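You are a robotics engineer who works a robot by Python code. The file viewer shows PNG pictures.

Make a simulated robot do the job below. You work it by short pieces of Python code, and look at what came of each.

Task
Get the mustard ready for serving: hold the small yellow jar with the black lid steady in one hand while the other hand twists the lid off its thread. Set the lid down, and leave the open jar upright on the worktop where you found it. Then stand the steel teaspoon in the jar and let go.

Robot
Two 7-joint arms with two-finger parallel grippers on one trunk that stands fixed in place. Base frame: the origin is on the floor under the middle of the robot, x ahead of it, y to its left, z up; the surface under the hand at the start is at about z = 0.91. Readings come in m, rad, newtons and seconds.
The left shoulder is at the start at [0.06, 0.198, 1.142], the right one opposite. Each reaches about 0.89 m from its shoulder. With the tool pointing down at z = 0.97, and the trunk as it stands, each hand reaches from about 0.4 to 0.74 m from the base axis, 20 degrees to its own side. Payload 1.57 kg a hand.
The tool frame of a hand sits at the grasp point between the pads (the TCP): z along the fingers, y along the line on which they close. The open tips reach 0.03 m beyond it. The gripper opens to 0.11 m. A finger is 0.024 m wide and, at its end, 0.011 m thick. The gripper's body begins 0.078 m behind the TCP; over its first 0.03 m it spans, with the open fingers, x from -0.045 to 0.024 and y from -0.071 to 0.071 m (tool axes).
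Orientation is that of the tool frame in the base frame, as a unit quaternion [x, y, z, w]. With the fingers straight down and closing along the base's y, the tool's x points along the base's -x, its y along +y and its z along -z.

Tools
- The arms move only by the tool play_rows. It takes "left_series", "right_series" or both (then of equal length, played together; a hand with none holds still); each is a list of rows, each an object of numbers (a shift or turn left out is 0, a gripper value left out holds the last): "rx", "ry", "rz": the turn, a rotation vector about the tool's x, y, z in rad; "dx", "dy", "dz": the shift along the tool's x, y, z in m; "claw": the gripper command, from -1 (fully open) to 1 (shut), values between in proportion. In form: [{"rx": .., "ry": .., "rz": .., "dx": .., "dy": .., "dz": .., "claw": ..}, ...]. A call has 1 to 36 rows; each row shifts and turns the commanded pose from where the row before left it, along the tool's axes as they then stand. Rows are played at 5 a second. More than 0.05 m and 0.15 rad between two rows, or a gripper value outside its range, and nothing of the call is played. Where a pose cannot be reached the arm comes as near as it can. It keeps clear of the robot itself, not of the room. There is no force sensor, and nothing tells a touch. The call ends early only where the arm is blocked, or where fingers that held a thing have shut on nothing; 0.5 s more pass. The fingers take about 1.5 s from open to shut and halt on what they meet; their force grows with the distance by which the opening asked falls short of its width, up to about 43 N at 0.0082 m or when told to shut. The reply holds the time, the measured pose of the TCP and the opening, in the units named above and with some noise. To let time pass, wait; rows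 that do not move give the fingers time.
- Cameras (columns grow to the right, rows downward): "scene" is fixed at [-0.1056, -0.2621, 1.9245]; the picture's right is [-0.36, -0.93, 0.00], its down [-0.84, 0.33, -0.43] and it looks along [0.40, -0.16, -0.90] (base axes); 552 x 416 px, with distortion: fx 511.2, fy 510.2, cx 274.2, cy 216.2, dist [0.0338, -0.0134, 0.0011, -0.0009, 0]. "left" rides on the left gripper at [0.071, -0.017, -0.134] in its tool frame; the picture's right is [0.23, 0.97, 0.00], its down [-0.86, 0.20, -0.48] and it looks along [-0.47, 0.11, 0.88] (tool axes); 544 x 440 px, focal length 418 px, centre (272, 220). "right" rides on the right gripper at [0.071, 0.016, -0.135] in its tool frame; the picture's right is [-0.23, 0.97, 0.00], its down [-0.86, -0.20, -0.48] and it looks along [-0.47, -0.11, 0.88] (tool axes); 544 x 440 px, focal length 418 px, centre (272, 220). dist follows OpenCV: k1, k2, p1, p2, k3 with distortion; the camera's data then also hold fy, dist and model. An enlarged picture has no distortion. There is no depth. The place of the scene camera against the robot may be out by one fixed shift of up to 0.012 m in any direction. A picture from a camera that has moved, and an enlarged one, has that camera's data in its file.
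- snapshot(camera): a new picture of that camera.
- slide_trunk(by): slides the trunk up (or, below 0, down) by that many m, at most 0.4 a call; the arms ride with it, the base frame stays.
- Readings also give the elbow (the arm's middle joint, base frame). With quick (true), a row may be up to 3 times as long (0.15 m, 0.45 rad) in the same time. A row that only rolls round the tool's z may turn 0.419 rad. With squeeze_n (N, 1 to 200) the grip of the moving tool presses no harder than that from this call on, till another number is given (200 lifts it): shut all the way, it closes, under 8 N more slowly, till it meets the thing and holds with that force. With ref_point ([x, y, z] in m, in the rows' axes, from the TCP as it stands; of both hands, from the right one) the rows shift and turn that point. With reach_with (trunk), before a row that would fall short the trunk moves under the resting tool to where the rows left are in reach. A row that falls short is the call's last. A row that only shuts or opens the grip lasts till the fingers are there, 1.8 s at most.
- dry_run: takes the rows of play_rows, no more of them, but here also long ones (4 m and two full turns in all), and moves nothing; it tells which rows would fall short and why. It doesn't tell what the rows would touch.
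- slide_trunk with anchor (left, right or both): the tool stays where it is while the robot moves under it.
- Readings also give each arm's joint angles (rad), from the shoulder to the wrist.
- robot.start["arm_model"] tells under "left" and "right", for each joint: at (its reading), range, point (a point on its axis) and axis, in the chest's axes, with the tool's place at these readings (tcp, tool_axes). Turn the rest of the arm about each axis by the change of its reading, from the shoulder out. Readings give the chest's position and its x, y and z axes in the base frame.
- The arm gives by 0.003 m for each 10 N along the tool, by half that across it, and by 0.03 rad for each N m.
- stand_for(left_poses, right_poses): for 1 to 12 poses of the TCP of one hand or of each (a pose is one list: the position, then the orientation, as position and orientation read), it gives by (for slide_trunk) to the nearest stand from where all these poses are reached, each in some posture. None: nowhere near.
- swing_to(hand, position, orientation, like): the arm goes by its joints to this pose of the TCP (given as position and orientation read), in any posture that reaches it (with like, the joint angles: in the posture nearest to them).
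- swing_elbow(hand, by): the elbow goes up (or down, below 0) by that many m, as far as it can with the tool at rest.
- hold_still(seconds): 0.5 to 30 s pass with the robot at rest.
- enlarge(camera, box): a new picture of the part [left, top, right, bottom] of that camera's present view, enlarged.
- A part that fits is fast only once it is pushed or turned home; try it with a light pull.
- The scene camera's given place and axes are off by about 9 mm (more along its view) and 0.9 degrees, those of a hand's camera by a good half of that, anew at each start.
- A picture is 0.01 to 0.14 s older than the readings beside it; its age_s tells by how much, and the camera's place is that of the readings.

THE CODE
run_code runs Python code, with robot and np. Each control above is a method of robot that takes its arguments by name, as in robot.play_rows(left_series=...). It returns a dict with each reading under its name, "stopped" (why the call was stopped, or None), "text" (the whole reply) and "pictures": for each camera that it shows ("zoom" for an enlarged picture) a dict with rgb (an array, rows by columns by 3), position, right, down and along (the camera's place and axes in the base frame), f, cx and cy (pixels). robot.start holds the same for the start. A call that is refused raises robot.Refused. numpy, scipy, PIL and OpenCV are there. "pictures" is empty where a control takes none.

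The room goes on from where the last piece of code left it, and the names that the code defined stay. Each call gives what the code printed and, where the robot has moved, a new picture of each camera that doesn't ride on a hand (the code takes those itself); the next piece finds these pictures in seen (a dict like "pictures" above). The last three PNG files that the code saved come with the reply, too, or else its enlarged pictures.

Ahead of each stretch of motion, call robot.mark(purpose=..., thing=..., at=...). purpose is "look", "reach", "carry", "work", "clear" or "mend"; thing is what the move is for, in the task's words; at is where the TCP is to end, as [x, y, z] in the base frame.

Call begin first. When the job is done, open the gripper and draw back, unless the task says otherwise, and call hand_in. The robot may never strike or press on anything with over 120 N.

Request:
begin()

```text
The code runs in /workdir/runs/start0.
t: 0.0
left_position: [0.3178, -0.043, 1.1856]
left_orientation: [0.0, 1.0, -0.001, 0.0]
left_grip_width: 0.1102
left_joint angles: [-1.183, 0.197, -0.316, 1.812, -0.166, 1.41, 0.915]
left_elbow: [0.1059, 0.2234, 1.447]
right_position: [0.3538, -0.4008, 1.1859]
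right_orientation: [0.0, 1.0, 0.0, -0.001]
right_grip_width: 0.1102
right_joint angles: [1.339, -0.34, 0.796, 1.798, -0.058, 1.401, -0.545]
right_elbow: [0.0665, -0.2243, 1.4509]
trunk travel left (down, up): [-0.59, 0.0]
chest position: [0.001, -0.0006, 1.1415]
chest axes: [[1.0, 0.0, -0.0008], [0.0, 1.0, 0.0007], [0.0008, -0.0007, 1.0]]
at 0 s; pictures: scene
```

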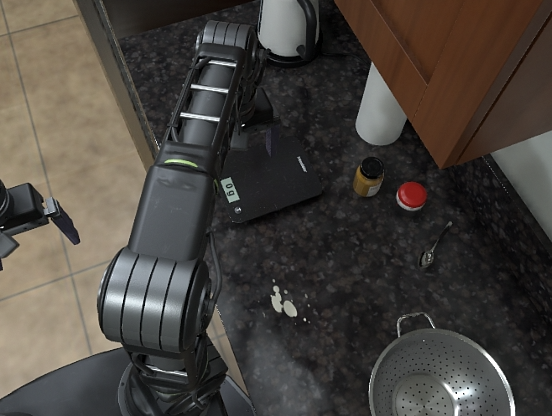

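```python
import json
from PIL import Image
s=robot.start
print({k:v for k,v in s.items() if k not in('pictures',)})
for k,v in s['pictures'].items(): print(k,{a:b for a,b in v.items() if a!='rgb'})
def save(p,name,scale=1):
    im=Image.fromarray(np.asarray(p['rgb']).astype(np.uint8))
    if scale!=1: im=im.resize((int(im.width*scale),int(im.height*scale)),Image.LANCZOS)
    im.save(name)
save(s['pictures']['scene'],'a.png',2)
r=robot.snapshot(camera='left'); print(r['text']); L0=r['pictures']['left']; save(L0,'b.png',1.5)
r=robot.snapshot(camera='right'); R0=r['pictures']['right']; save(R0,'c.png',1.5)
```

```text
{'stopped': None, 'text': 't: 0.0\nleft_position: [0.3178, -0.043, 1.1856]\nleft_orientation: [0.0, 1.0, -0.001, 0.0]\nleft_grip_width: 0.1102\nleft_joint angles: [-1.183, 0.197, -0.316, 1.812, -0.166, 1.41, 0.915]\nleft_elbow: [0.1059, 0.2234, 1.447]\nright_position: [0.3538, -0.4008, 1.1859]\nright_orientation: [0.0, 1.0, 0.0, -0.001]\nright_grip_width: 0.1102\nright_joint angles: [1.339, -0.34, 0.796, 1.798, -0.058, 1.401, -0.545]\nright_elbow: [0.0665, -0.2243, 1.4509]\ntrunk travel left (down, up): [-0.59, 0.0]\nchest position: [0.001, -0.0006, 1.1415]\nchest axes: [[1.0, 0.0, -0.0008], [0.0, 1.0, 0.0007], [0.0008, -0.0007, 1.0]]', 't': 0.0, 'left_position': [0.3178, -0.043, 1.1856], 'left_orientation': [0.0, 1.0, -0.001, 0.0], 'left_grip_width': 0.1102, 'left_joint angles': [-1.183, 0.197, -0.316, 1.812, -0.166, 1.41, 0.915], 'left_elbow': [0.1059, 0.2234, 1.447], 'right_position': [0.3538, -0.4008, 1.1859], 'right_orientation': [0.0, 1.0, 0.0, -0.001], 'right_grip_width': 0.1102, 'right_joint angles': [1.339, -0.34, 0.796, 1.798, -0.058, 1.401, -0.545], 'right_elbow': [0.0665, -0.2243, 1.4509], 'trunk travel left (down, up)': [-0.59, 0.0], 'chest position':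 [0.001, -0.0006, 1.1415], 'chest axes': [[1.0, 0.0, -0.0008], [0.0, 1.0, 0.0007], [0.0008, -0.0007, 1.0]], 'arm_model': {'left': {'at': [-1.18368, 0.19775, -0.3159, 1.81252, -0.16616, 1.40988, 0.91438], 'range': [[-2.25147, 2.25147], [-1.46608, 2.05949], [-2.56563, 2.56563], [0.03491, 2.56563], [-2.86234, 2.86234], [-1.41372, 1.41372], [-3.00197, 3.00197]], 'point': [[0.0592, 0.1442, -0.1504], [0.0591, 0.1993, 0.0001], [0.0659, 0.2146, 0.091], [0.1048, 0.2228, 0.306], [0.1776, 0.1382, 0.3244], [0.315, -0.0399, 0.2887], [0.3152, -0.0401, 0.2187]], 'axis': [[-0.0007, 0.3436, 0.9391], [0.9261, 0.3545, -0.129], [-0.0734, -0.1661, -0.9834], [0.7653, 0.6229, -0.1623], [-0.6033, 0.782, 0.1563], [0.7919, 0.6107, 0.0011], [-0.0033, 0.0024, 1.0]], 'slides': [False, False, False, False, False, False, False], 'tcp': [0.3158, -0.0405, 0.0457], 'tool_axes': [[-1.0, -0.0005, -0.0033], [-0.0005, 1.0, -0.0024], [0.0033, -0.0024, -1.0]]}, 'right': {'at': [1.33849, -0.34034, 0.79587, 1.79769, -0.05725, 1.40063, -0.54507], 'range': [[-2.25147, 2.25147], [-1.46608, 2.05949], [-2.56563, 2.56563], [0.03491, 2.56563], [-2.86234, 2.86234], [-1.41372, 1.41372], [-3.00197, 3.00197]], 'point': [[0.0592, -0.1427, -0.1502], [0.0591, -0.1976, 0.0004], [0.0519, -0.1992, 0.0925], [0.0658, -0.222, 0.3095], [0.1603, -0.2817, 0.3269], [0.3523, -0.398, 0.2885], [0.3523, -0.3981, 0.2185]], 'axis': [[0.0007, 0.3422, -0.9396], [0.9731, 0.2164, 0.0796], [-0.0776, -0.0173, 0.9968], [0.5257, 0.8489, 0.0557], [0.8429, -0.5109, -0.1688], [0.5183, 0.8552, -0.0006], [0.0001, -0.0008, -1.0]], 'slides': [False, False, False, False, False, False, False], 'tcp': [0.3523, -0.3982, 0.0454], 'tool_axes': [[-1.0, -0.0003, -0.0001], [-0.0003, 1.0, -0.0008], [0.0001, -0.0008, -1.0]]}}}
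scene {'position': array([-0.1056, -0.2621,  1.9245]), 'right': array([-0.3601, -0.9329,  0.    ]), 'down': array([-0.8419,  0.325 , -0.4308]), 'along': array([ 0.4019, -0.1551, -0.9025]), 'f': 511.2, 'cx': 274.2, 'cy': 216.2, 'fy': 510.2, 'dist': array([ 0.0338, -0.0134,  0.0011, -0.0009,  0.    ]), 'model': 'radial', 'age_s': 0.117}
right {'position': array([ 0.2839, -0.3839,  1.3207]), 'right': array([2.277e-01, 9.737e-01, 9.000e-04]), 'down': array([ 0.8556, -0.2006,  0.4772]), 'along': array([ 0.4648, -0.1079, -0.8788]), 'f': 418.2, 'cx': 272.0, 'cy': 220.0, 'age_s': 0.127}
left {'position': array([ 0.2467, -0.0591,  1.3207]), 'right': array([-2.281e-01,  9.736e-01, -7.000e-04]), 'down': array([0.8541, 0.2005, 0.4799]), 'along': array([ 0.4673,  0.109 , -0.8773]), 'f': 418.2, 'cx': 272.0, 'cy': 220.0, 'age_s': 0.102}
taken
at 0 s; pictures: a.png, b.png, c.png
```

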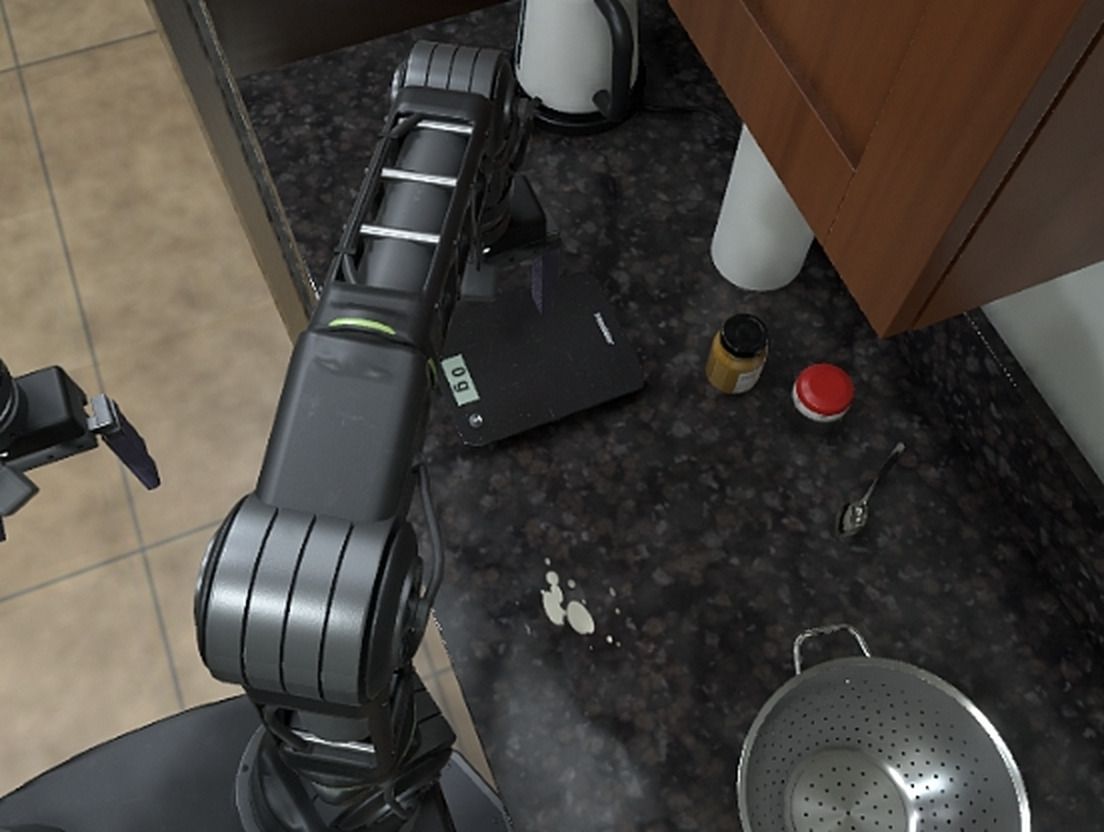

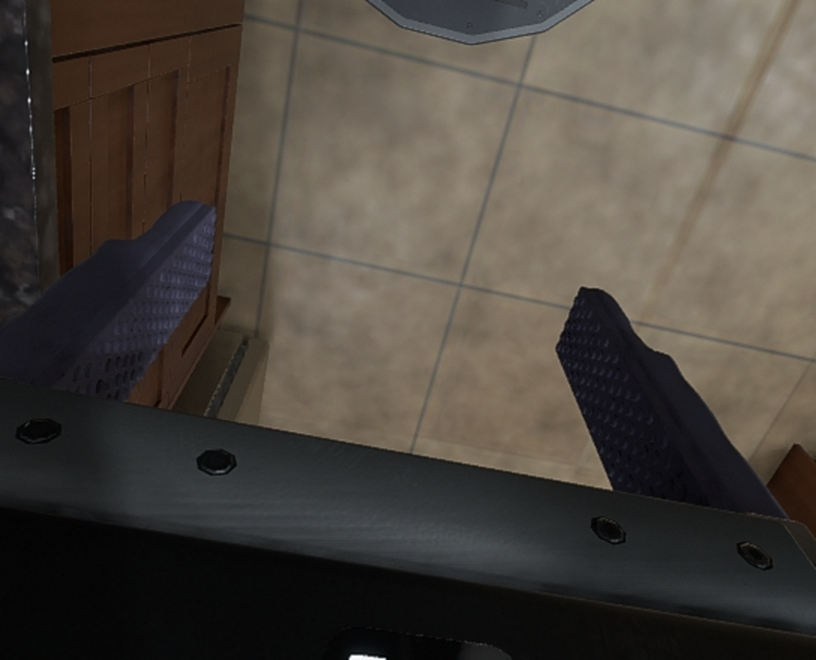

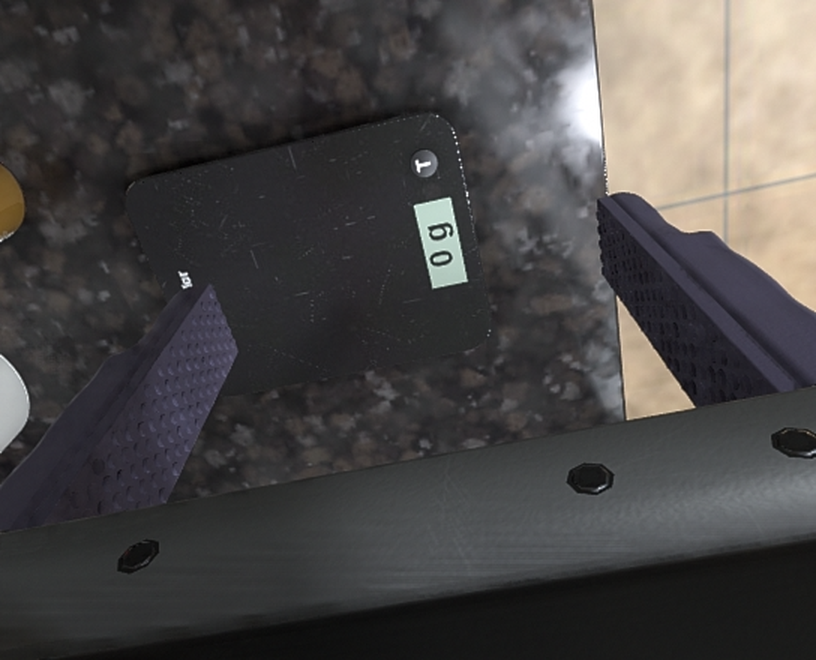

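```python
import cv2
from scipy.spatial.transform import Rotation as Rot
def ray(p,u,v):
    f=p['f']; fy=p.get('fy',f)
    if 'dist' in p and p['dist'] is not None and np.any(np.asarray(p['dist'])!=0):
        K=np.array([[f,0,p['cx']],[0,fy,p['cy']],[0,0,1]])
        x,y=cv2.undistortPoints(np.array([[[u,v]]],float),K,np.asarray(p['dist'],float))[0,0]
    else: x,y=(u-p['cx'])/f,(v-p['cy'])/fy
    d=np.asarray(p['right'])*x+np.asarray(p['down'])*y+np.asarray(p['along'])
    return np.asarray(p['position'],float),d/np.linalg.norm(d)
def hit(p,u,v,z=0.91):
    o,d=ray(p,u,v); return o+d*(z-o[2])/d[2]
def proj(p,X):
    X=np.atleast_2d(X)-np.asarray(p['position'])
    c=np.stack([X@np.asarray(p['right']),X@np.asarray(p['down']),X@np.asarray(p['along'])],1)
    f=p['f']; fy=p.get('fy',f)
    K=np.array([[f,0,p['cx']],[0,fy,p['cy']],[0,0,1]])
    D=np.asarray(p['dist'],float) if p.get('dist') is not None else np.zeros(5)
    return cv2.projectPoints(c,np.zeros(3),np.zeros(3),K,D)[0][:,0]
np.set_printoptions(precision=4,suppress=True)
S0=s['pictures']['scene']
for n,(u,v) in dict(jarbase=(733,375),red=(822,400),spoonbowl=(852,520),spoonend=(901,446),roll=(760,250),scale1=(646,385),scale2=(470,445),scale3=(595,275),edge1=(510,830),edge2=(305,335),edge3=(240,78),colander=(860,810),colh=(830,630),milk=(565,605),kettle=(575,85),wall1=(975,312),wall2=(1100,500)).items():
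    print(n,hit(S0,u/2,v/2))
Z1=robot.enlarge(camera='scene',box=[340,140,440,220])['pictures']['zoom']; save(Z1,'a.png')
print({a:b for a,b in Z1.items() if a!='rgb'},Z1['rgb'].shape)
Z2=robot.enlarge(camera='scene',box=[390,205,485,280])['pictures']['zoom']; save(Z2,'b.png')
Z3=robot.enlarge(camera='scene',box=[300,0,552,200])['pictures']['zoom']; save(Z3,'c.png')
```

```text
jarbase [ 0.3383 -0.6568  0.91  ]
red [ 0.2738 -0.7354  0.91  ]
spoonbowl [ 0.1355 -0.6981  0.91  ]
spoonend [ 0.1927 -0.7889  0.91  ]
roll [ 0.4815 -0.7609  0.91  ]
scale1 [ 0.3619 -0.5601  0.91  ]
scale2 [ 0.3628 -0.351   0.91  ]
scale3 [ 0.5197 -0.5627  0.91  ]
edge1 [-0.0209 -0.2569  0.91  ]
edge2 [ 0.5629 -0.2204  0.91  ]
edge3 [ 0.972  -0.2458  0.91  ]
colander [-0.1211 -0.5665  0.91  ]
colh [ 0.0392 -0.6209  0.91  ]
milk [ 0.1585 -0.3821  0.91  ]
kettle [ 0.8045 -0.6508  0.91  ]
wall1 [ 0.3128 -0.9539  0.91  ]
wall2 [ 0.0622 -0.9526  0.91  ]
{'position': array([-0.1056, -0.2621,  1.9245]), 'right': array([-0.3601, -0.9329,  0.    ]), 'down': array([-0.8419,  0.325 , -0.4308]), 'along': array([ 0.4019, -0.1551, -0.9025]), 'f': 2662.0, 'cx': -325.9, 'cy': 397.5, 'age_s': 0.117} (417, 552, 3)
at 0 s; pictures: a.png, b.png, c.png
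```

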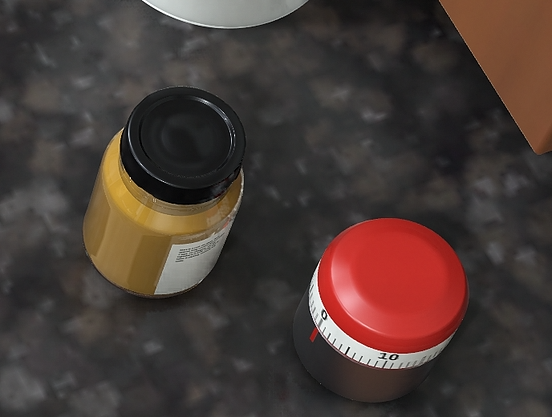

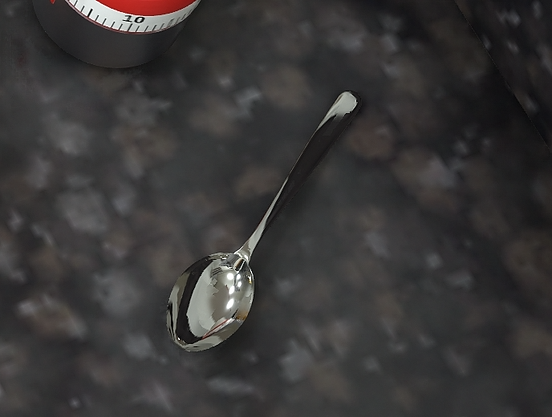

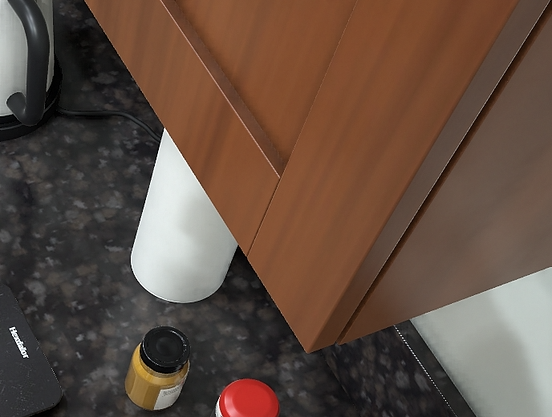

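```python
for n,(u,v) in dict(corner=(307,351),front2=(85,0),side2=(552,268),side1=(337,344)).items():
    print(n,[hit(Z3,u,v,z) for z in (1.3,1.35,1.4,1.45)])
for n,(u,v) in dict(bs_top=(410,320),bs_top2=(478,417),bs_front=(395,325),bsf2=(462,417)).items():
    print(n,[hit(Z3,u,v,z) for z in (0.91,1.0,1.02)])
print('bs foot',hit(Z2,455,5),hit(Z2,550,150))
Z4=robot.enlarge(camera='scene',box=[342,150,398,205])['pictures']['zoom']; save(Z4,'a.png',2)
print({a:b for a,b in Z4.items() if a!='rgb'},Z4['rgb'].shape)
Z5=robot.enlarge(camera='scene',box=[430,100,552,300])['pictures']['zoom']
im=np.clip((Z5['rgb']/255.)**0.6*255,0,255).astype(np.uint8); Image.fromarray(im).resize((im.shape[1]*2,im.shape[0]*2)).save('b.png')
im=np.clip((S0['rgb']/255.)**0.6*255,0,255).astype(np.uint8); Image.fromarray(im).resize((im.shape[1]*2,im.shape[0]*2)).save('c.png')
```

```text
corner [array([ 0.158 , -0.6154,  1.3   ]), array([ 0.1369, -0.5871,  1.35  ]), array([ 0.1158, -0.5588,  1.4   ]), array([ 0.0947, -0.5305,  1.45  ])]
front2 [array([ 0.5141, -0.6093,  1.3   ]), array([ 0.4645, -0.5815,  1.35  ]), array([ 0.4149, -0.5537,  1.4   ]), array([ 0.3653, -0.5259,  1.45  ])]
side2 [array([ 0.1558, -0.8098,  1.3   ]), array([ 0.1348, -0.7659,  1.35  ]), array([ 0.1139, -0.7221,  1.4   ]), array([ 0.093 , -0.6782,  1.45  ])]
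side1 [array([ 0.1556, -0.6371,  1.3   ]), array([ 0.1347, -0.6071,  1.35  ]), array([ 0.1138, -0.5771,  1.4   ]), array([ 0.0928, -0.547 ,  1.45  ])]
bs_top [array([ 0.3167, -0.963 ,  0.91  ]), array([ 0.2793, -0.9008,  1.    ]), array([ 0.2709, -0.887 ,  1.02  ])]
bs_top2 [array([ 0.1848, -0.9663,  0.91  ]), array([ 0.159 , -0.9038,  1.    ]), array([ 0.1533, -0.8899,  1.02  ])]
bs_front [array([ 0.317, -0.944,  0.91 ]), array([ 0.2796, -0.8835,  1.    ]), array([ 0.2712, -0.87  ,  1.02  ])]
bsf2 [array([ 0.1909, -0.9503,  0.91  ]), array([ 0.1646, -0.8893,  1.    ]), array([ 0.1588, -0.8757,  1.02  ])]
bs foot [ 0.2141 -0.8495  0.91  ] [ 0.1455 -0.8516  0.91  ]
{'position': array([-0.1056, -0.2621,  1.9245]), 'right': array([-0.3601, -0.9329,  0.    ]), 'down': array([-0.8419,  0.325 , -0.4308]), 'along': array([ 0.4019, -0.1551, -0.9025]), 'f': 3869.9, 'cx': -448.7, 'cy': 501.9, 'age_s': 0.117} (417, 552, 3)
at 0 s; pictures: a.png, b.png, c.png
```

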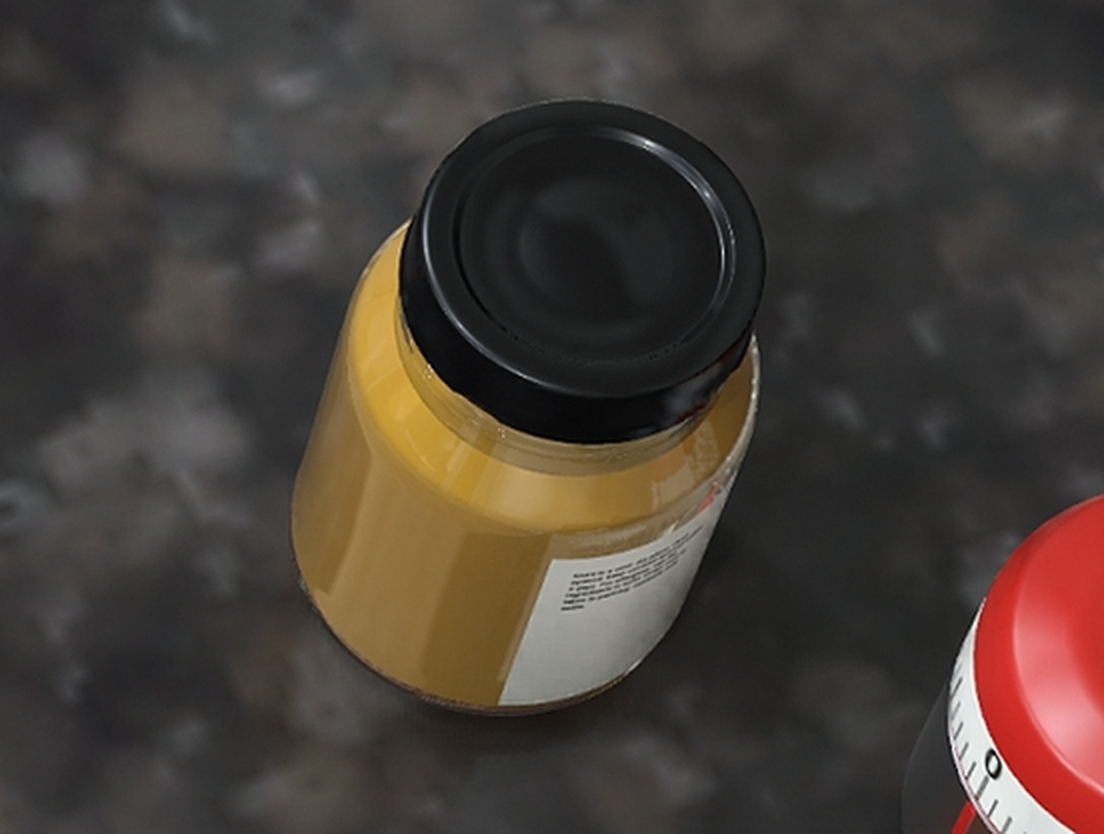

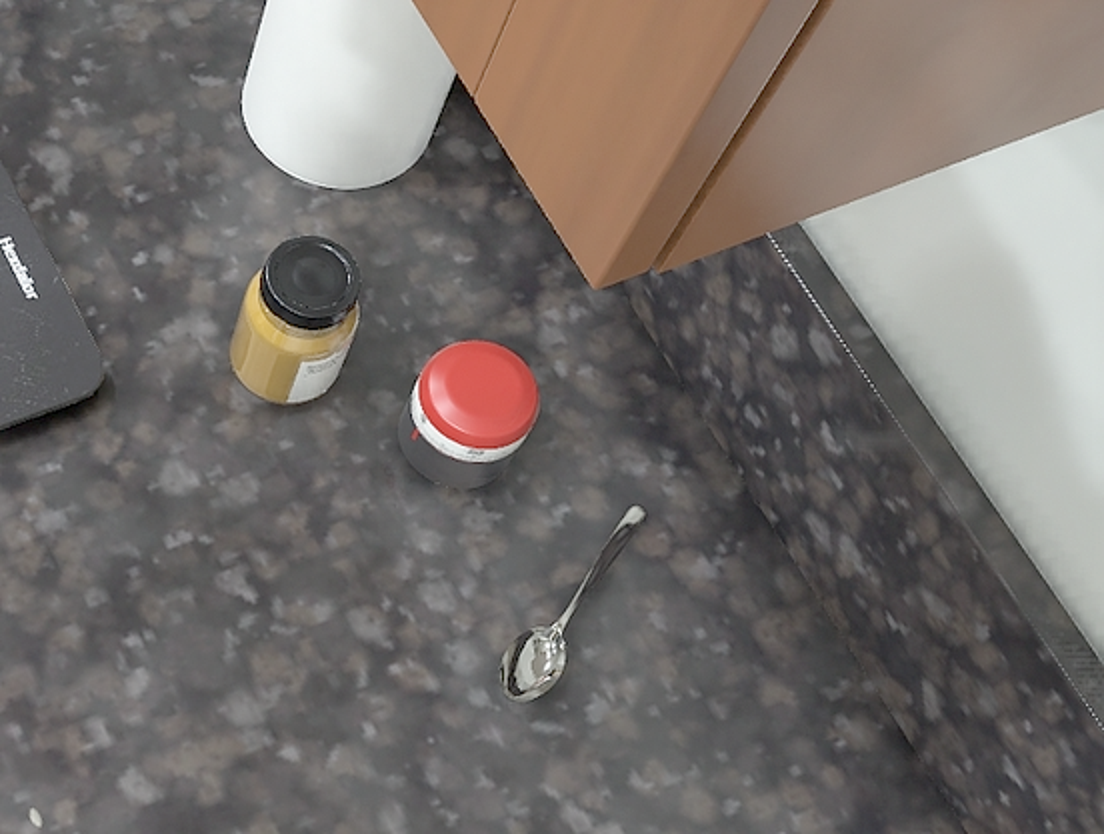

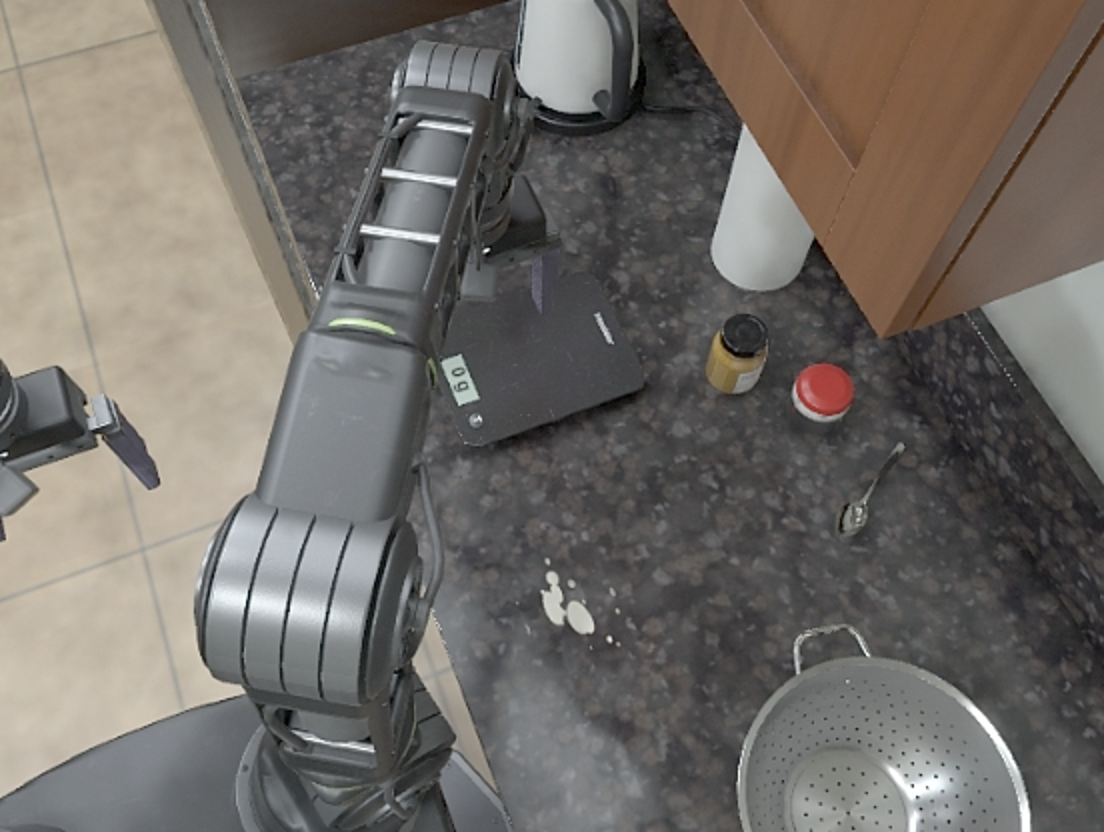

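```python
from scipy.optimize import least_squares
def circ(c,r,z,n=180):
    a=np.linspace(0,2*np.pi,n); return np.stack([c[0]+r*np.cos(a),c[1]+r*np.sin(a),np.full(n,z)],1)
def fitc(P):
    P=np.array(P)[:,:2]
    x=least_squares(lambda x:np.linalg.norm(P-x[:2],axis=1)-x[2],[*P.mean(0),0.03]); return x.x,np.abs(x.fun).max()
base=[(291,520),(300,590),(335,645),(400,692),(490,715),(570,704),(635,670)]
top=[(585,98),(680,123),(745,190),(766,265),(740,345),(680,385),(600,399),(510,378),(445,315),(421,240),(445,160),(505,113)]
print('base',fitc([hit(Z4,u/2,v/2,0.913) for u,v in base]))
for z in (0.98,0.99,0.995,1.0,1.005,1.01): print(z,fitc([hit(Z4,u/2,v/2,z) for u,v in top]))
print('timer',fitc([hit(Z5,u/2,v/2,0.912) for u,v in [(399,425),(405,455),(430,480),(460,489),(490,481)]]))
print('roll',fitc([hit(Z5,u/2,v/2,0.912) for u,v in [(241,100),(255,145),(295,177),(345,190),(395,178),(428,148)]]))
G=robot.enlarge(camera='scene',box=[0,170,110,280])['pictures']['zoom']
def saveg(p,name,g=0.6,scale=2):
    im=np.clip((np.asarray(p['rgb'])/255.)**g*255,0,255).astype(np.uint8); Image.fromarray(im).resize((int(im.shape[1]*scale),int(im.shape[0]*scale)),Image.LANCZOS).save(name)
saveg(G,'a.png')
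G2=robot.enlarge(camera='scene',box=[190,20,320,170])['pictures']['zoom']; saveg(G2,'b.png')
RZ=robot.enlarge(camera='right',box=[0,80,200,320])['pictures']['zoom']; saveg(RZ,'c.png')
```

```text
base (array([ 0.3418, -0.656 ,  0.0294]), np.float64(0.00023277967365603613))
0.98 (array([ 0.3497, -0.6645,  0.0247]), np.float64(0.00047115271272365686))
0.99 (array([ 0.3449, -0.6602,  0.0245]), np.float64(0.00046616433037792795))
0.995 (array([ 0.3425, -0.6581,  0.0243]), np.float64(0.00046367013915371916))
1.0 (array([ 0.3401, -0.6559,  0.0242]), np.float64(0.00046117594791321784))
1.005 (array([ 0.3377, -0.6538,  0.0241]), np.float64(0.00045868175670702935))
1.01 (array([ 0.3353, -0.6517,  0.024 ]), np.float64(0.000456187565548858))
timer (array([ 0.2655, -0.7205,  0.0301]), np.float64(0.000351687852679413))
roll (array([ 0.4789, -0.7561,  0.0558]), np.float64(0.0003892566445905382))
at 0 s; pictures: a.png, b.png, c.png
```

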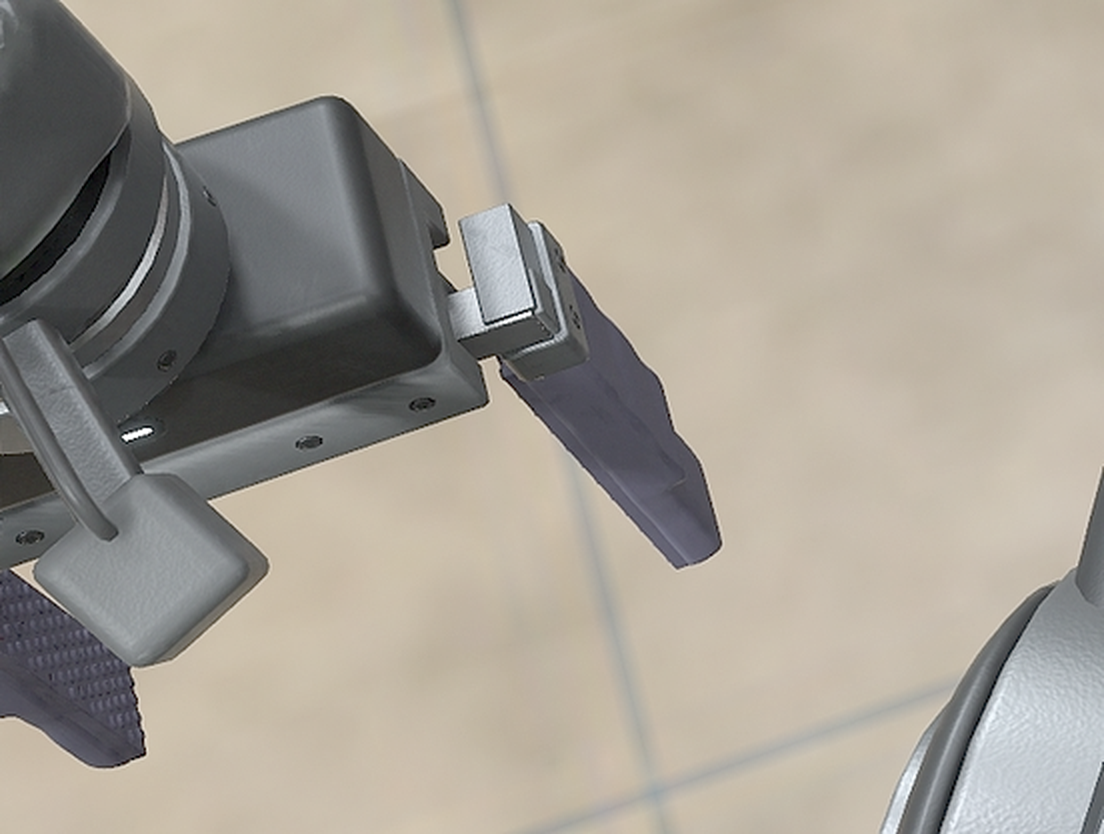

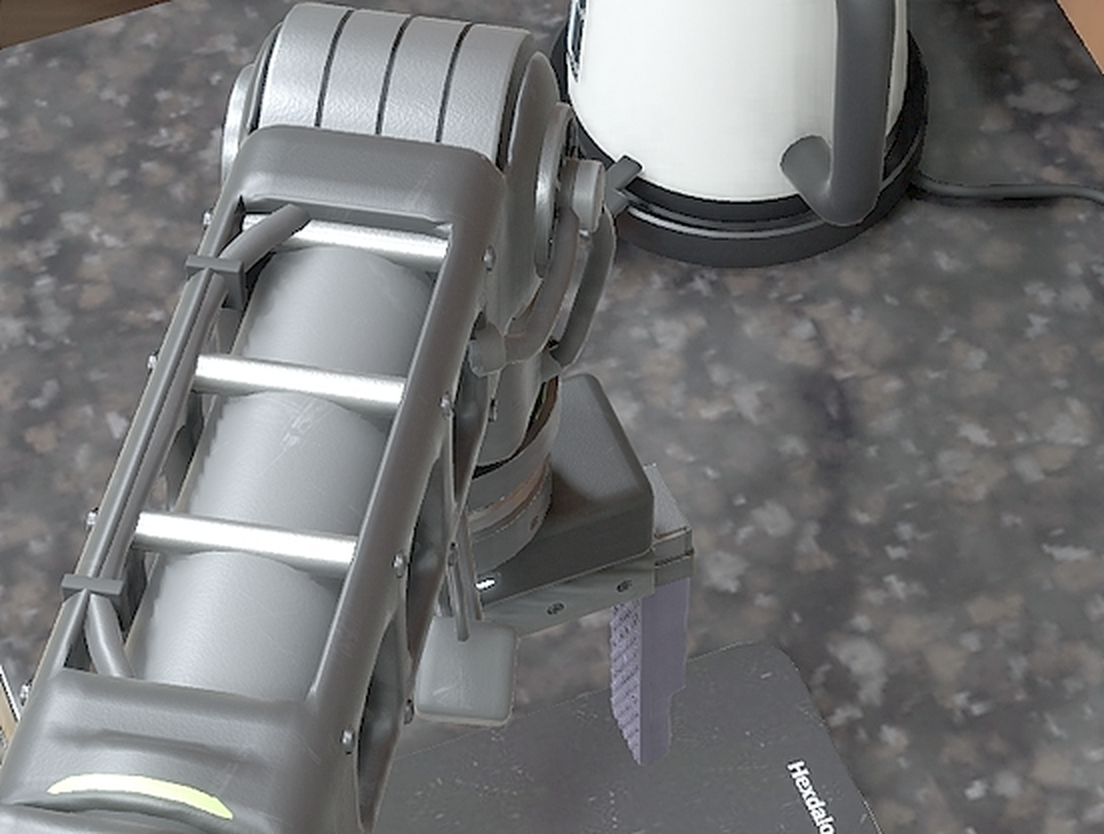

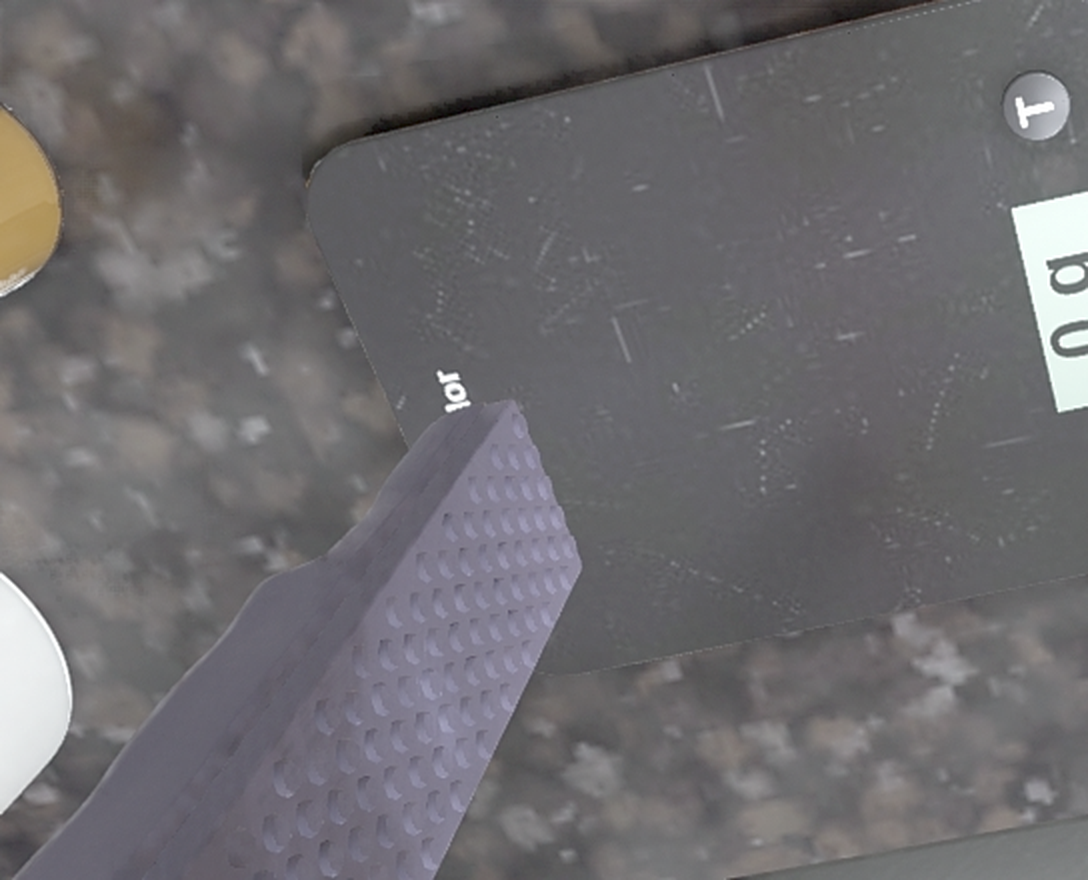

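```python
def tri(obs):
    A=np.zeros((3,3));b=np.zeros(3);rs=[]
    for p,u,v in obs:
        o,d=ray(p,u,v);M=np.eye(3)-np.outer(d,d);A+=M;b+=M@o;rs.append((o,M))
    X=np.linalg.solve(A,b); return X,[round(float(np.linalg.norm(M@(X-o))),4) for o,M in rs]
ZS=robot.enlarge(camera='scene',box=[210,130,330,230])['pictures']['zoom']; saveg(ZS,'a.png')
saveg(R0,'b.png')
AM=s['arm_model']; CH=np.array(s['chest position']); CA=np.array(s['chest axes'])
def fk(h,q,full=False):
    m=AM[h]; R=np.eye(3); t=np.zeros(3); pts=[];axs=[]
    for i in range(7):
        a=np.array(m['axis'][i]);a/=np.linalg.norm(a);p=np.array(m['point'][i])
        pts.append(R@p+t);axs.append(R@a)
        Ri=Rot.from_rotvec(a*(q[i]-m['at'][i])).as_matrix()
        t=R@(p-Ri@p)+t; R=R@Ri
    P=R@np.array(m['tcp'])+t; Rt=R@np.array(m['tool_axes']).T
    C=CA.T
    P=C@P+CH; Rt=C@Rt
    if full: return P,Rt,np.array(pts)@C.T+CH,np.array(axs)@C.T
    return P,Rt
print(fk('right',s['right_joint angles'],True))
def ik(h,P,R,q0,w=0.003):
    lo,hi=np.array(AM[h]['range']).T
    q0=np.clip(q0,lo+1e-3,hi-1e-3)
    def f(q):
        p,r=fk(h,q); return np.r_[(p-P),0.3*Rot.from_matrix(R.T@r).as_rotvec(),w*(q-q0)]
    x=least_squares(f,q0,bounds=(lo,hi),max_nfev=60)
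    return x.x,np.linalg.norm(x.fun[:6])
def side(yaw,tilt,up=True):
    y,t=np.radians(yaw),np.radians(tilt)
    z=np.array([np.cos(y)*np.cos(t),np.sin(y)*np.cos(t),-np.sin(t)])
    x=np.array([np.cos(y)*np.sin(t),np.sin(y)*np.sin(t),np.cos(t)])*(1 if up else -1)
    return np.stack([x,np.cross(z,x),z],1)
rng=np.random.default_rng(0)
def sols(h,P,R,n=14):
    lo,hi=np.array(AM[h]['range']).T; out=[]
    for i in range(n):
        q,e=ik(h,np.array(P),R,rng.uniform(lo,hi),0.001)
        if e<0.002: out.append(q)
    out.sort(key=lambda q:q[6])
    for q in out: print('  ',np.round(q,2),'elbow',fk(h,q,True)[2][3].round(3))
    return out
print('up');_=sols('right',[0.342,-0.656,0.948],side(-58,15,True),24)
print('down');_=sols('right',[0.342,-0.656,0.948],side(-58,33,False),24)
```

```text
(array([ 0.353 , -0.399 ,  1.1861]), array([[-1.    , -0.0001, -0.0019],
       [-0.0001,  1.    , -0.0001],
       [ 0.0019, -0.0001, -1.    ]]), array([[ 0.0601, -0.1432,  0.9912],
       [ 0.0601, -0.1982,  1.1417],
       [ 0.053 , -0.1999,  1.2338],
       [ 0.0671, -0.2229,  1.4508],
       [ 0.1616, -0.2827,  1.468 ],
       [ 0.3535, -0.399 ,  1.4292],
       [ 0.3534, -0.399 ,  1.3592]]), array([[-0.0001,  0.3429, -0.9394],
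       [ 0.9732,  0.2159,  0.0788],
       [-0.0766, -0.0183,  0.9969],
       [ 0.526 ,  0.8486,  0.056 ],
       [ 0.8425, -0.511 , -0.1705],
       [ 0.5185,  0.8551, -0.001 ],
       [-0.0019, -0.0001, -1.    ]]))
up
   [ 0.46  0.55 -0.65  2.3   0.01 -1.22 -3.  ] elbow [ 0.218 -0.379  1.339]
   [ 0.17  0.74 -0.98  2.3   0.05 -1.21 -2.75] elbow [ 0.275 -0.334  1.32 ]
   [-0.08  1.18 -1.3   2.3   0.12 -1.17 -2.27] elbow [ 0.351 -0.247  1.239]
   [-0.86 -1.46 -1.72  2.3  -0.17 -1.07  1.62] elbow [-0.112 -0.448  1.08 ]
   [ 2.25  1.32  1.36  2.3  -0.17 -1.09  1.77] elbow [-0.101 -0.462  1.119]
   [ 1.78  0.6   0.76  2.3  -0.1  -1.19  2.6 ] elbow [ 0.044 -0.465  1.299]
   [ 1.54  0.51  0.5   2.3  -0.07 -1.2   2.75] elbow [ 0.083 -0.451  1.32 ]
   [ 1.01  0.45 -0.07  2.3  -0.04 -1.22  3.  ] elbow [ 0.147 -0.421  1.338]
down
   [ 2.11  2.06  1.93  2.26  0.29 -1.34 -2.45] elbow [-0.053 -0.393  0.929]
   [-0.9  -1.06 -1.64  2.26  0.45 -0.97 -1.5 ] elbow [-0.081 -0.468  1.201]
   [ 2.19  0.77  1.35  2.26  0.41 -0.85 -1.18] elbow [-0.039 -0.459  1.277]
   [ 0.75  0.26 -0.29  2.26  0.05 -0.67 -0.14] elbow [ 0.135 -0.376  1.384]
   [ 0.74  0.26 -0.31  2.26  0.05 -0.67 -0.14] elbow [ 0.136 -0.376  1.384]
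   [ 0.56  0.28 -0.5   2.26  0.01 -0.67 -0.06] elbow [ 0.149 -0.368  1.385]
   [ 0.45  0.3  -0.62  2.26 -0.01 -0.67 -0.  ] elbow [ 0.158 -0.363  1.386]
   [ 0.13  0.42 -0.99  2.26 -0.12 -0.68  0.24] elbow [ 0.199 -0.337  1.382]
   [ 0.03  0.49 -1.11  2.26 -0.17 -0.69  0.37] elbow [ 0.22  -0.323  1.377]
   [-0.89 -1.22 -1.58  2.26 -2.69  1.04  1.49] elbow [-0.094 -0.467  1.156]
   [ 2.23  0.96  1.46  2.26 -2.7   0.93  1.75] elbow [-0.069 -0.467  1.227]
   [-0.15  1.72 -1.76  2.26 -0.44 -1.12  1.8 ] elbow [ 0.368 -0.175  1.109]
   [-0.12  1.84 -1.81  2.26 -0.42 -1.17  1.91] elbow [ 0.361 -0.171  1.073]
   [-1.22 -0.41 -2.17  2.26 -2.86  0.73  2.44] elbow [ 0.04  -0.427  1.35 ]
   [ 1.92  0.41  0.97  2.26 -2.86  0.73  2.44] elbow [ 0.04  -0.427  1.35 ]
at 0 s; pictures: a.png, b.png
```

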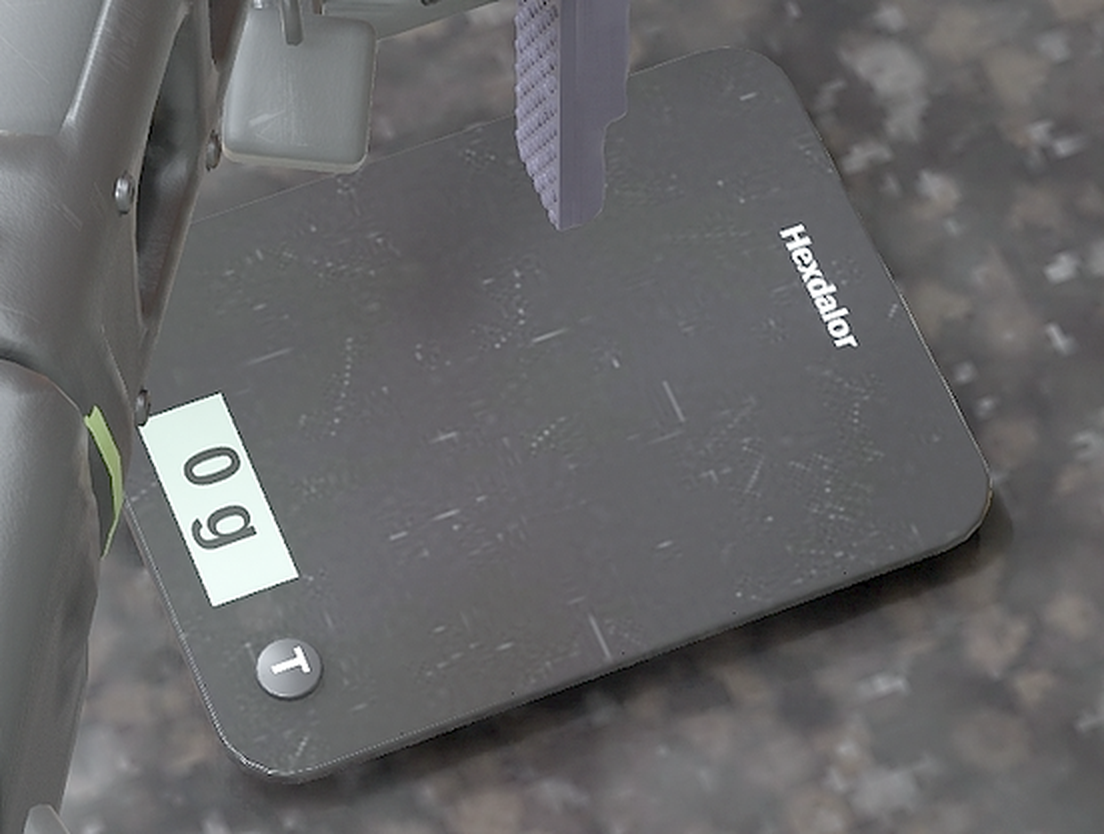

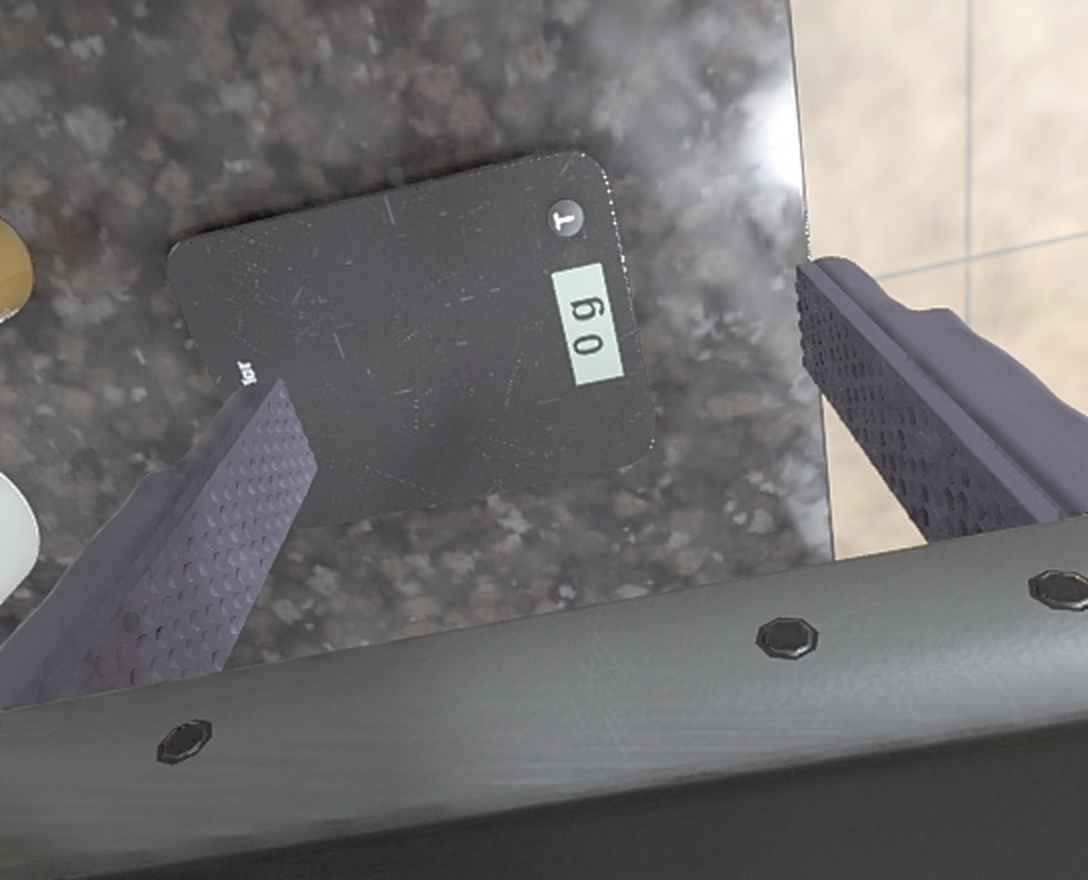

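```python
prs=[((289,669),(565,218)),((299,577),(551,274)),((213,606),(602,263)),((221,393),(576,386)),((856,346),(247,361)),((665,382),(345,358)),((589,614),(392,221))]
for a,b in prs: print(tri([(ZS,a[0]/2,a[1]/2),(R0,b[0]/2,b[1]/2)]), hit(ZS,a[0]/2,a[1]/2,0.93),hit(R0,b[0]/2,b[1]/2,0.93))
# finger tip corners
for h,Zp,uv in (('right',ZS,(560,231)),('left',G,(678,568))):
    P=np.array(s[h+'_position']);R=Rot.from_quat(s[h+'_orientation']).as_matrix()
    X=P+R@[0.012,-0.055,0.03]; print(h,X,proj(Zp,X)*2,uv,hit(Zp,uv[0]/2,uv[1]/2,X[2]))
P=np.array(s['right_position']);R=Rot.from_quat(s['right_orientation']).as_matrix()
for c in ([0.012,-0.055,0.03],[-0.012,-0.055,0.03],[0.012,0.055,0.03],[-0.012,0.055,0.03]): print(c,proj(R0,P+R@c)*2)
def hit_tool(p,u,v,P,R,ax,val):
    o,d=ray(p,u,v);o=R.T@(o-P);d=R.T@d; return o+d*(val-o[ax])/d[ax]
for uv in [(283,379),(317,466),(221,668),(120,686),(210,485)]: print(uv,hit_tool(R0,uv[0]/2,uv[1]/2,P,R,1,-0.055))
for uv in [(797,266),(803,362),(929,541),(1035,524),(900,383)]: print(uv,hit_tool(R0,uv[0]/2,uv[1]/2,P,R,1,0.055))
print('edge',hit(R0,790/2,0),hit(R0,832/2,558/2))
print('jar',[hit(RZ,u/2,v/2,0.913) for u,v in [(2,105),(40,145),(62,210),(45,262),(2,297)]])
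print('scale',[hit(R0,u/2,v/2,0.93) for u,v in [(163,245),(600,145),(660,460),(300,527)]])
```

```text
(array([ 0.3912, -0.3831,  0.8952]), [0.0142, 0.0142]) [ 0.3786 -0.366   0.93  ] [ 0.3785 -0.3956  0.93  ]
(array([ 0.4182, -0.396 ,  0.8928]), [0.0148, 0.0148]) [ 0.4031 -0.3774  0.93  ] [ 0.4031 -0.408   0.93  ]
(array([ 0.4279, -0.371 ,  0.8692]), [0.0133, 0.0133]) [ 0.4032 -0.3536  0.93  ] [ 0.4033 -0.3831  0.93  ]
(array([ 0.5295, -0.4039,  0.8015]), [0.0144, 0.0144]) [ 0.4631 -0.3764  0.93  ] [ 0.4636 -0.4087  0.93  ]
(array([ 0.381 , -0.5249,  1.0075]), [0.0074, 0.0074]) [ 0.4152 -0.541   0.93  ] [ 0.412  -0.5677  0.93  ]
(array([ 0.382 , -0.477 ,  1.0227]), [0.0109, 0.0109]) [ 0.4234 -0.4888  0.93  ] [ 0.4218 -0.5189  0.93  ]
(array([ 0.3506, -0.4511,  0.9698]), [0.0138, 0.0138]) [ 0.3655 -0.4446  0.93  ] [ 0.3615 -0.4743  0.93  ]
right [ 0.3417 -0.4558  1.1559] [[679.1124 207.6474]] (560, 231) [ 0.3454 -0.4301  1.1559]
left [ 0.3058 -0.0981  1.1557] [[783.2395 528.8896]] (678, 568) [ 0.3049 -0.0752  1.1557]
[0.012, -0.055, 0.03] [[278.3839 371.3903]]
[-0.012, -0.055, 0.03] [[317.9597 465.4083]]
[0.012, 0.055, 0.03] [[794.1534 256.3972]]
[-0.012, 0.055, 0.03] [[804.0521 363.8596]]
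(283, 379) [ 0.0098 -0.055   0.0307]
(317, 466) [-0.0118 -0.055   0.0294]
(221, 668) [-0.0115 -0.055  -0.0348]
(120, 686) [ 0.0046 -0.055  -0.0544]
(210, 485) [ 0.0104 -0.055  -0.0139]
(797, 266) [0.0105 0.055  0.0284]
(803, 362) [-0.0119  0.055   0.0308]
(929, 541) [-0.0111  0.055  -0.0359]
(1035, 524) [ 0.0112  0.055  -0.0635]
(900, 383) [ 0.0101  0.055  -0.0264]
edge [ 0.3136 -0.2806  0.91  ] [ 0.62   -0.2831  0.91  ]
jar [array([ 0.32 , -0.662,  0.913]), array([ 0.3319, -0.6577,  0.913 ]), array([ 0.3495, -0.6611,  0.913 ]), array([ 0.3619, -0.6733,  0.913 ]), array([ 0.3684, -0.6903,  0.913 ])]
scale [array([ 0.3476, -0.583 ,  0.93  ]), array([ 0.3504, -0.3734,  0.93  ]), array([ 0.5167, -0.3738,  0.93  ]), array([ 0.5135, -0.5784,  0.93  ])]
at 0 s; pictures: none, as the robot has not moved
```

```python
from scipy.spatial.transform import Slerp
def pose(r,h): return np.array(r[h+'_position']),Rot.from_quat(r[h+'_orientation']).as_matrix()
cmd={h:pose(s,h) for h in ('left','right')}
last=s
def rows_from(start,poses,claws=None):
    P,R=start; out=[]
    for i,(p,r) in enumerate(poses):
        d=R.T@(np.asarray(p)-P); w=Rot.from_matrix(R.T@r).as_rotvec()
        row=dict(dx=float(d[0]),dy=float(d[1]),dz=float(d[2]),rx=float(w[0]),ry=float(w[1]),rz=float(w[2]))
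        if claws is not None and claws[i] is not None: row['claw']=float(claws[i])
        out.append(row); P,R=np.asarray(p,float),r
    return out
def down(az):  # tool pointing down, tool x (camera side) toward azimuth az (deg)
    a=np.radians(az); x=np.array([np.cos(a),np.sin(a),0]); z=np.array([0,0,-1.]); return np.stack([x,np.cross(z,x),z],1)
def claw(w): return float(np.clip(1-2*w/0.11,-1,1))
def track(h,poses,q0,verbose=True):
    q=np.array(q0,float)
    for p,r in poses:
        q,e=ik(h,np.asarray(p,float),r,q,0.01)
        q,e=ik(h,np.asarray(p,float),r,q,0.002)
        if verbose: print(np.round(p,3),np.round(q,2),'err %.4f'%e,'elb',fk(h,q,True)[2][3].round(2))
    return q
J=np.array([0.339,-0.684])
for yaw in (-45,-58,-70):
  for tilt in (15,20):
    R=side(yaw,tilt);hd=np.array([np.cos(np.radians(yaw)),np.sin(np.radians(yaw)),0]);g=np.array([*J,0.947])
    print(yaw,tilt); track('right',[(g,R),(g-0.04*hd+[0,0,0.03],R),(g-0.075*hd+[0,0,0.06],R)],[1.9,0.7,0.9,2.3,-0.1,-1.19,2.4])
print('work')
for W,yaw in (([0.5,-0.2,1.0],35),([0.48,-0.15,1.0],45),([0.52,-0.2,1.0],20),([0.45,-0.2,1.0],55),([0.5,-0.1,1.0],40)):
    track('right',[(W,side(yaw,18))],[1.5,1.2,1.4,2.3,-0.1,-0.5,1.7])
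    track('left',[(np.array(W)+[0,0,0.07],down(140))],[-1.0,0.8,0,1.0,0,1.2,0])
```

```text
-45 15
[ 0.339 -0.684  0.947] [ 2.07  0.69  0.92  2.17 -0.51 -0.88  2.66] err 0.0000 elb [-0.02 -0.46  1.28]
[ 0.311 -0.656  0.977] [ 2.22  0.53  0.99  2.33 -0.54 -0.93  2.76] err 0.0000 elb [-0.02 -0.43  1.33]
[ 0.286 -0.631  1.007] [ 2.25  0.27  0.93  2.47 -0.6  -1.02  3.  ] err 0.0000 elb [ 0.02 -0.39  1.38]
-45 20
[ 0.339 -0.684  0.947] [ 2.1   0.64  0.97  2.18 -0.42 -0.77  2.63] err 0.0000 elb [-0.01 -0.46  1.3 ]
[ 0.311 -0.656  0.977] [ 2.25  0.46  1.04  2.34 -0.48 -0.81  2.79] err 0.0000 elb [-0.01 -0.42  1.35]
[ 0.286 -0.631  1.007] [ 2.25  0.21  0.97  2.46 -0.54 -0.92  3.  ] err 0.0096 elb [ 0.03 -0.38  1.39]
-58 15
[ 0.339 -0.684  0.947] [ 1.94  0.71  0.92  2.22 -0.14 -1.1   2.48] err 0.0000 elb [ 0.01 -0.47  1.28]
[ 0.318 -0.65   0.977] [ 2.05  0.56  1.    2.39 -0.11 -1.14  2.55] err 0.0000 elb [ 0.   -0.45  1.32]
[ 0.299 -0.62   1.007] [ 2.18  0.36  1.1   2.54 -0.09 -1.15  2.68] err 0.0000 elb [ 0.02 -0.41  1.37]
-58 20
[ 0.339 -0.684  0.947] [ 1.96  0.64  0.95  2.22 -0.04 -0.99  2.47] err 0.0000 elb [ 0.01 -0.46  1.3 ]
[ 0.318 -0.65   0.977] [ 2.08  0.47  1.04  2.39 -0.02 -1.01  2.57] err 0.0000 elb [ 0.01 -0.43  1.34]
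[ 0.299 -0.62   1.007] [ 2.21  0.21  1.14  2.53 -0.02 -1.    2.78] err 0.0000 elb [ 0.04 -0.38  1.39]
-70 15
[ 0.339 -0.684  0.947] [ 1.82  0.77  0.94  2.2   0.12 -1.31  2.38] err 0.0000 elb [ 0.03 -0.48  1.26]
[ 0.325 -0.646  0.977] [ 1.89  0.65  1.03  2.37  0.2  -1.37  2.41] err 0.0000 elb [ 0.03 -0.47  1.29]
[ 0.313 -0.614  1.007] [ 1.98  0.51  1.15  2.51  0.29 -1.4   2.46] err 0.0000 elb [ 0.03 -0.44  1.33]
-70 20
[ 0.339 -0.684  0.947] [ 1.84  0.7   0.98  2.21  0.24 -1.21  2.36] err 0.0000 elb [ 0.03 -0.48  1.28]
[ 0.325 -0.646  0.977] [ 1.92  0.56  1.07  2.37  0.31 -1.25  2.42] err 0.0000 elb [ 0.03 -0.45  1.32]
[ 0.313 -0.614  1.007] [ 2.02  0.39  1.21  2.5   0.41 -1.24  2.5 ] err 0.0000 elb [ 0.03 -0.42  1.36]
work
[ 0.5 -0.2  1. ] [ 1.76  1.06  1.35  2.43 -0.16 -0.07  1.64] err 0.0000 elb [ 0.04 -0.5   1.18]
[ 0.5  -0.2   1.07] [-0.91  1.09 -0.29  0.89 -0.    1.41  0.04] err 0.0050 elb [0.25 0.03 1.32]
[ 0.48 -0.15  1.  ] [ 1.69  1.06  1.32  2.44 -0.18  0.03  1.62] err 0.0000 elb [ 0.06 -0.51  1.18]
[ 0.48 -0.15  1.07] [-0.86  0.88 -0.2   1.2  -0.12  1.31  0.06] err 0.0000 elb [0.24 0.08 1.37]
[ 0.52 -0.2   1.  ] [ 1.63  1.05  1.29  2.53 -0.06 -0.52  1.65] err 0.0000 elb [ 0.08 -0.51  1.18]
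[ 0.52 -0.2   1.07] [-0.88  1.12 -0.29  0.83 -0.    1.41  0.02] err 0.0124 elb [0.25 0.03 1.31]
[ 0.45 -0.2   1.  ] [ 1.86  1.09  1.4   2.31 -0.19  0.46  1.53] err 0.0000 elb [ 0.02 -0.5   1.18]
[ 0.45 -0.2   1.07] [-0.93  0.95 -0.17  1.12 -0.1   1.34  0.15] err 0.0000 elb [0.23 0.05 1.36]
[ 0.5 -0.1  1. ] [ 1.46  1.05  1.23  2.49 -0.1  -0.3   1.63] err 0.0000 elb [ 0.13 -0.5   1.18]
[ 0.5  -0.1   1.07] [-0.79  0.81 -0.22  1.28 -0.13  1.28 -0.02] err 0.0000 elb [0.24 0.1  1.38]
at 0 s; pictures: none, as the robot has not moved
```

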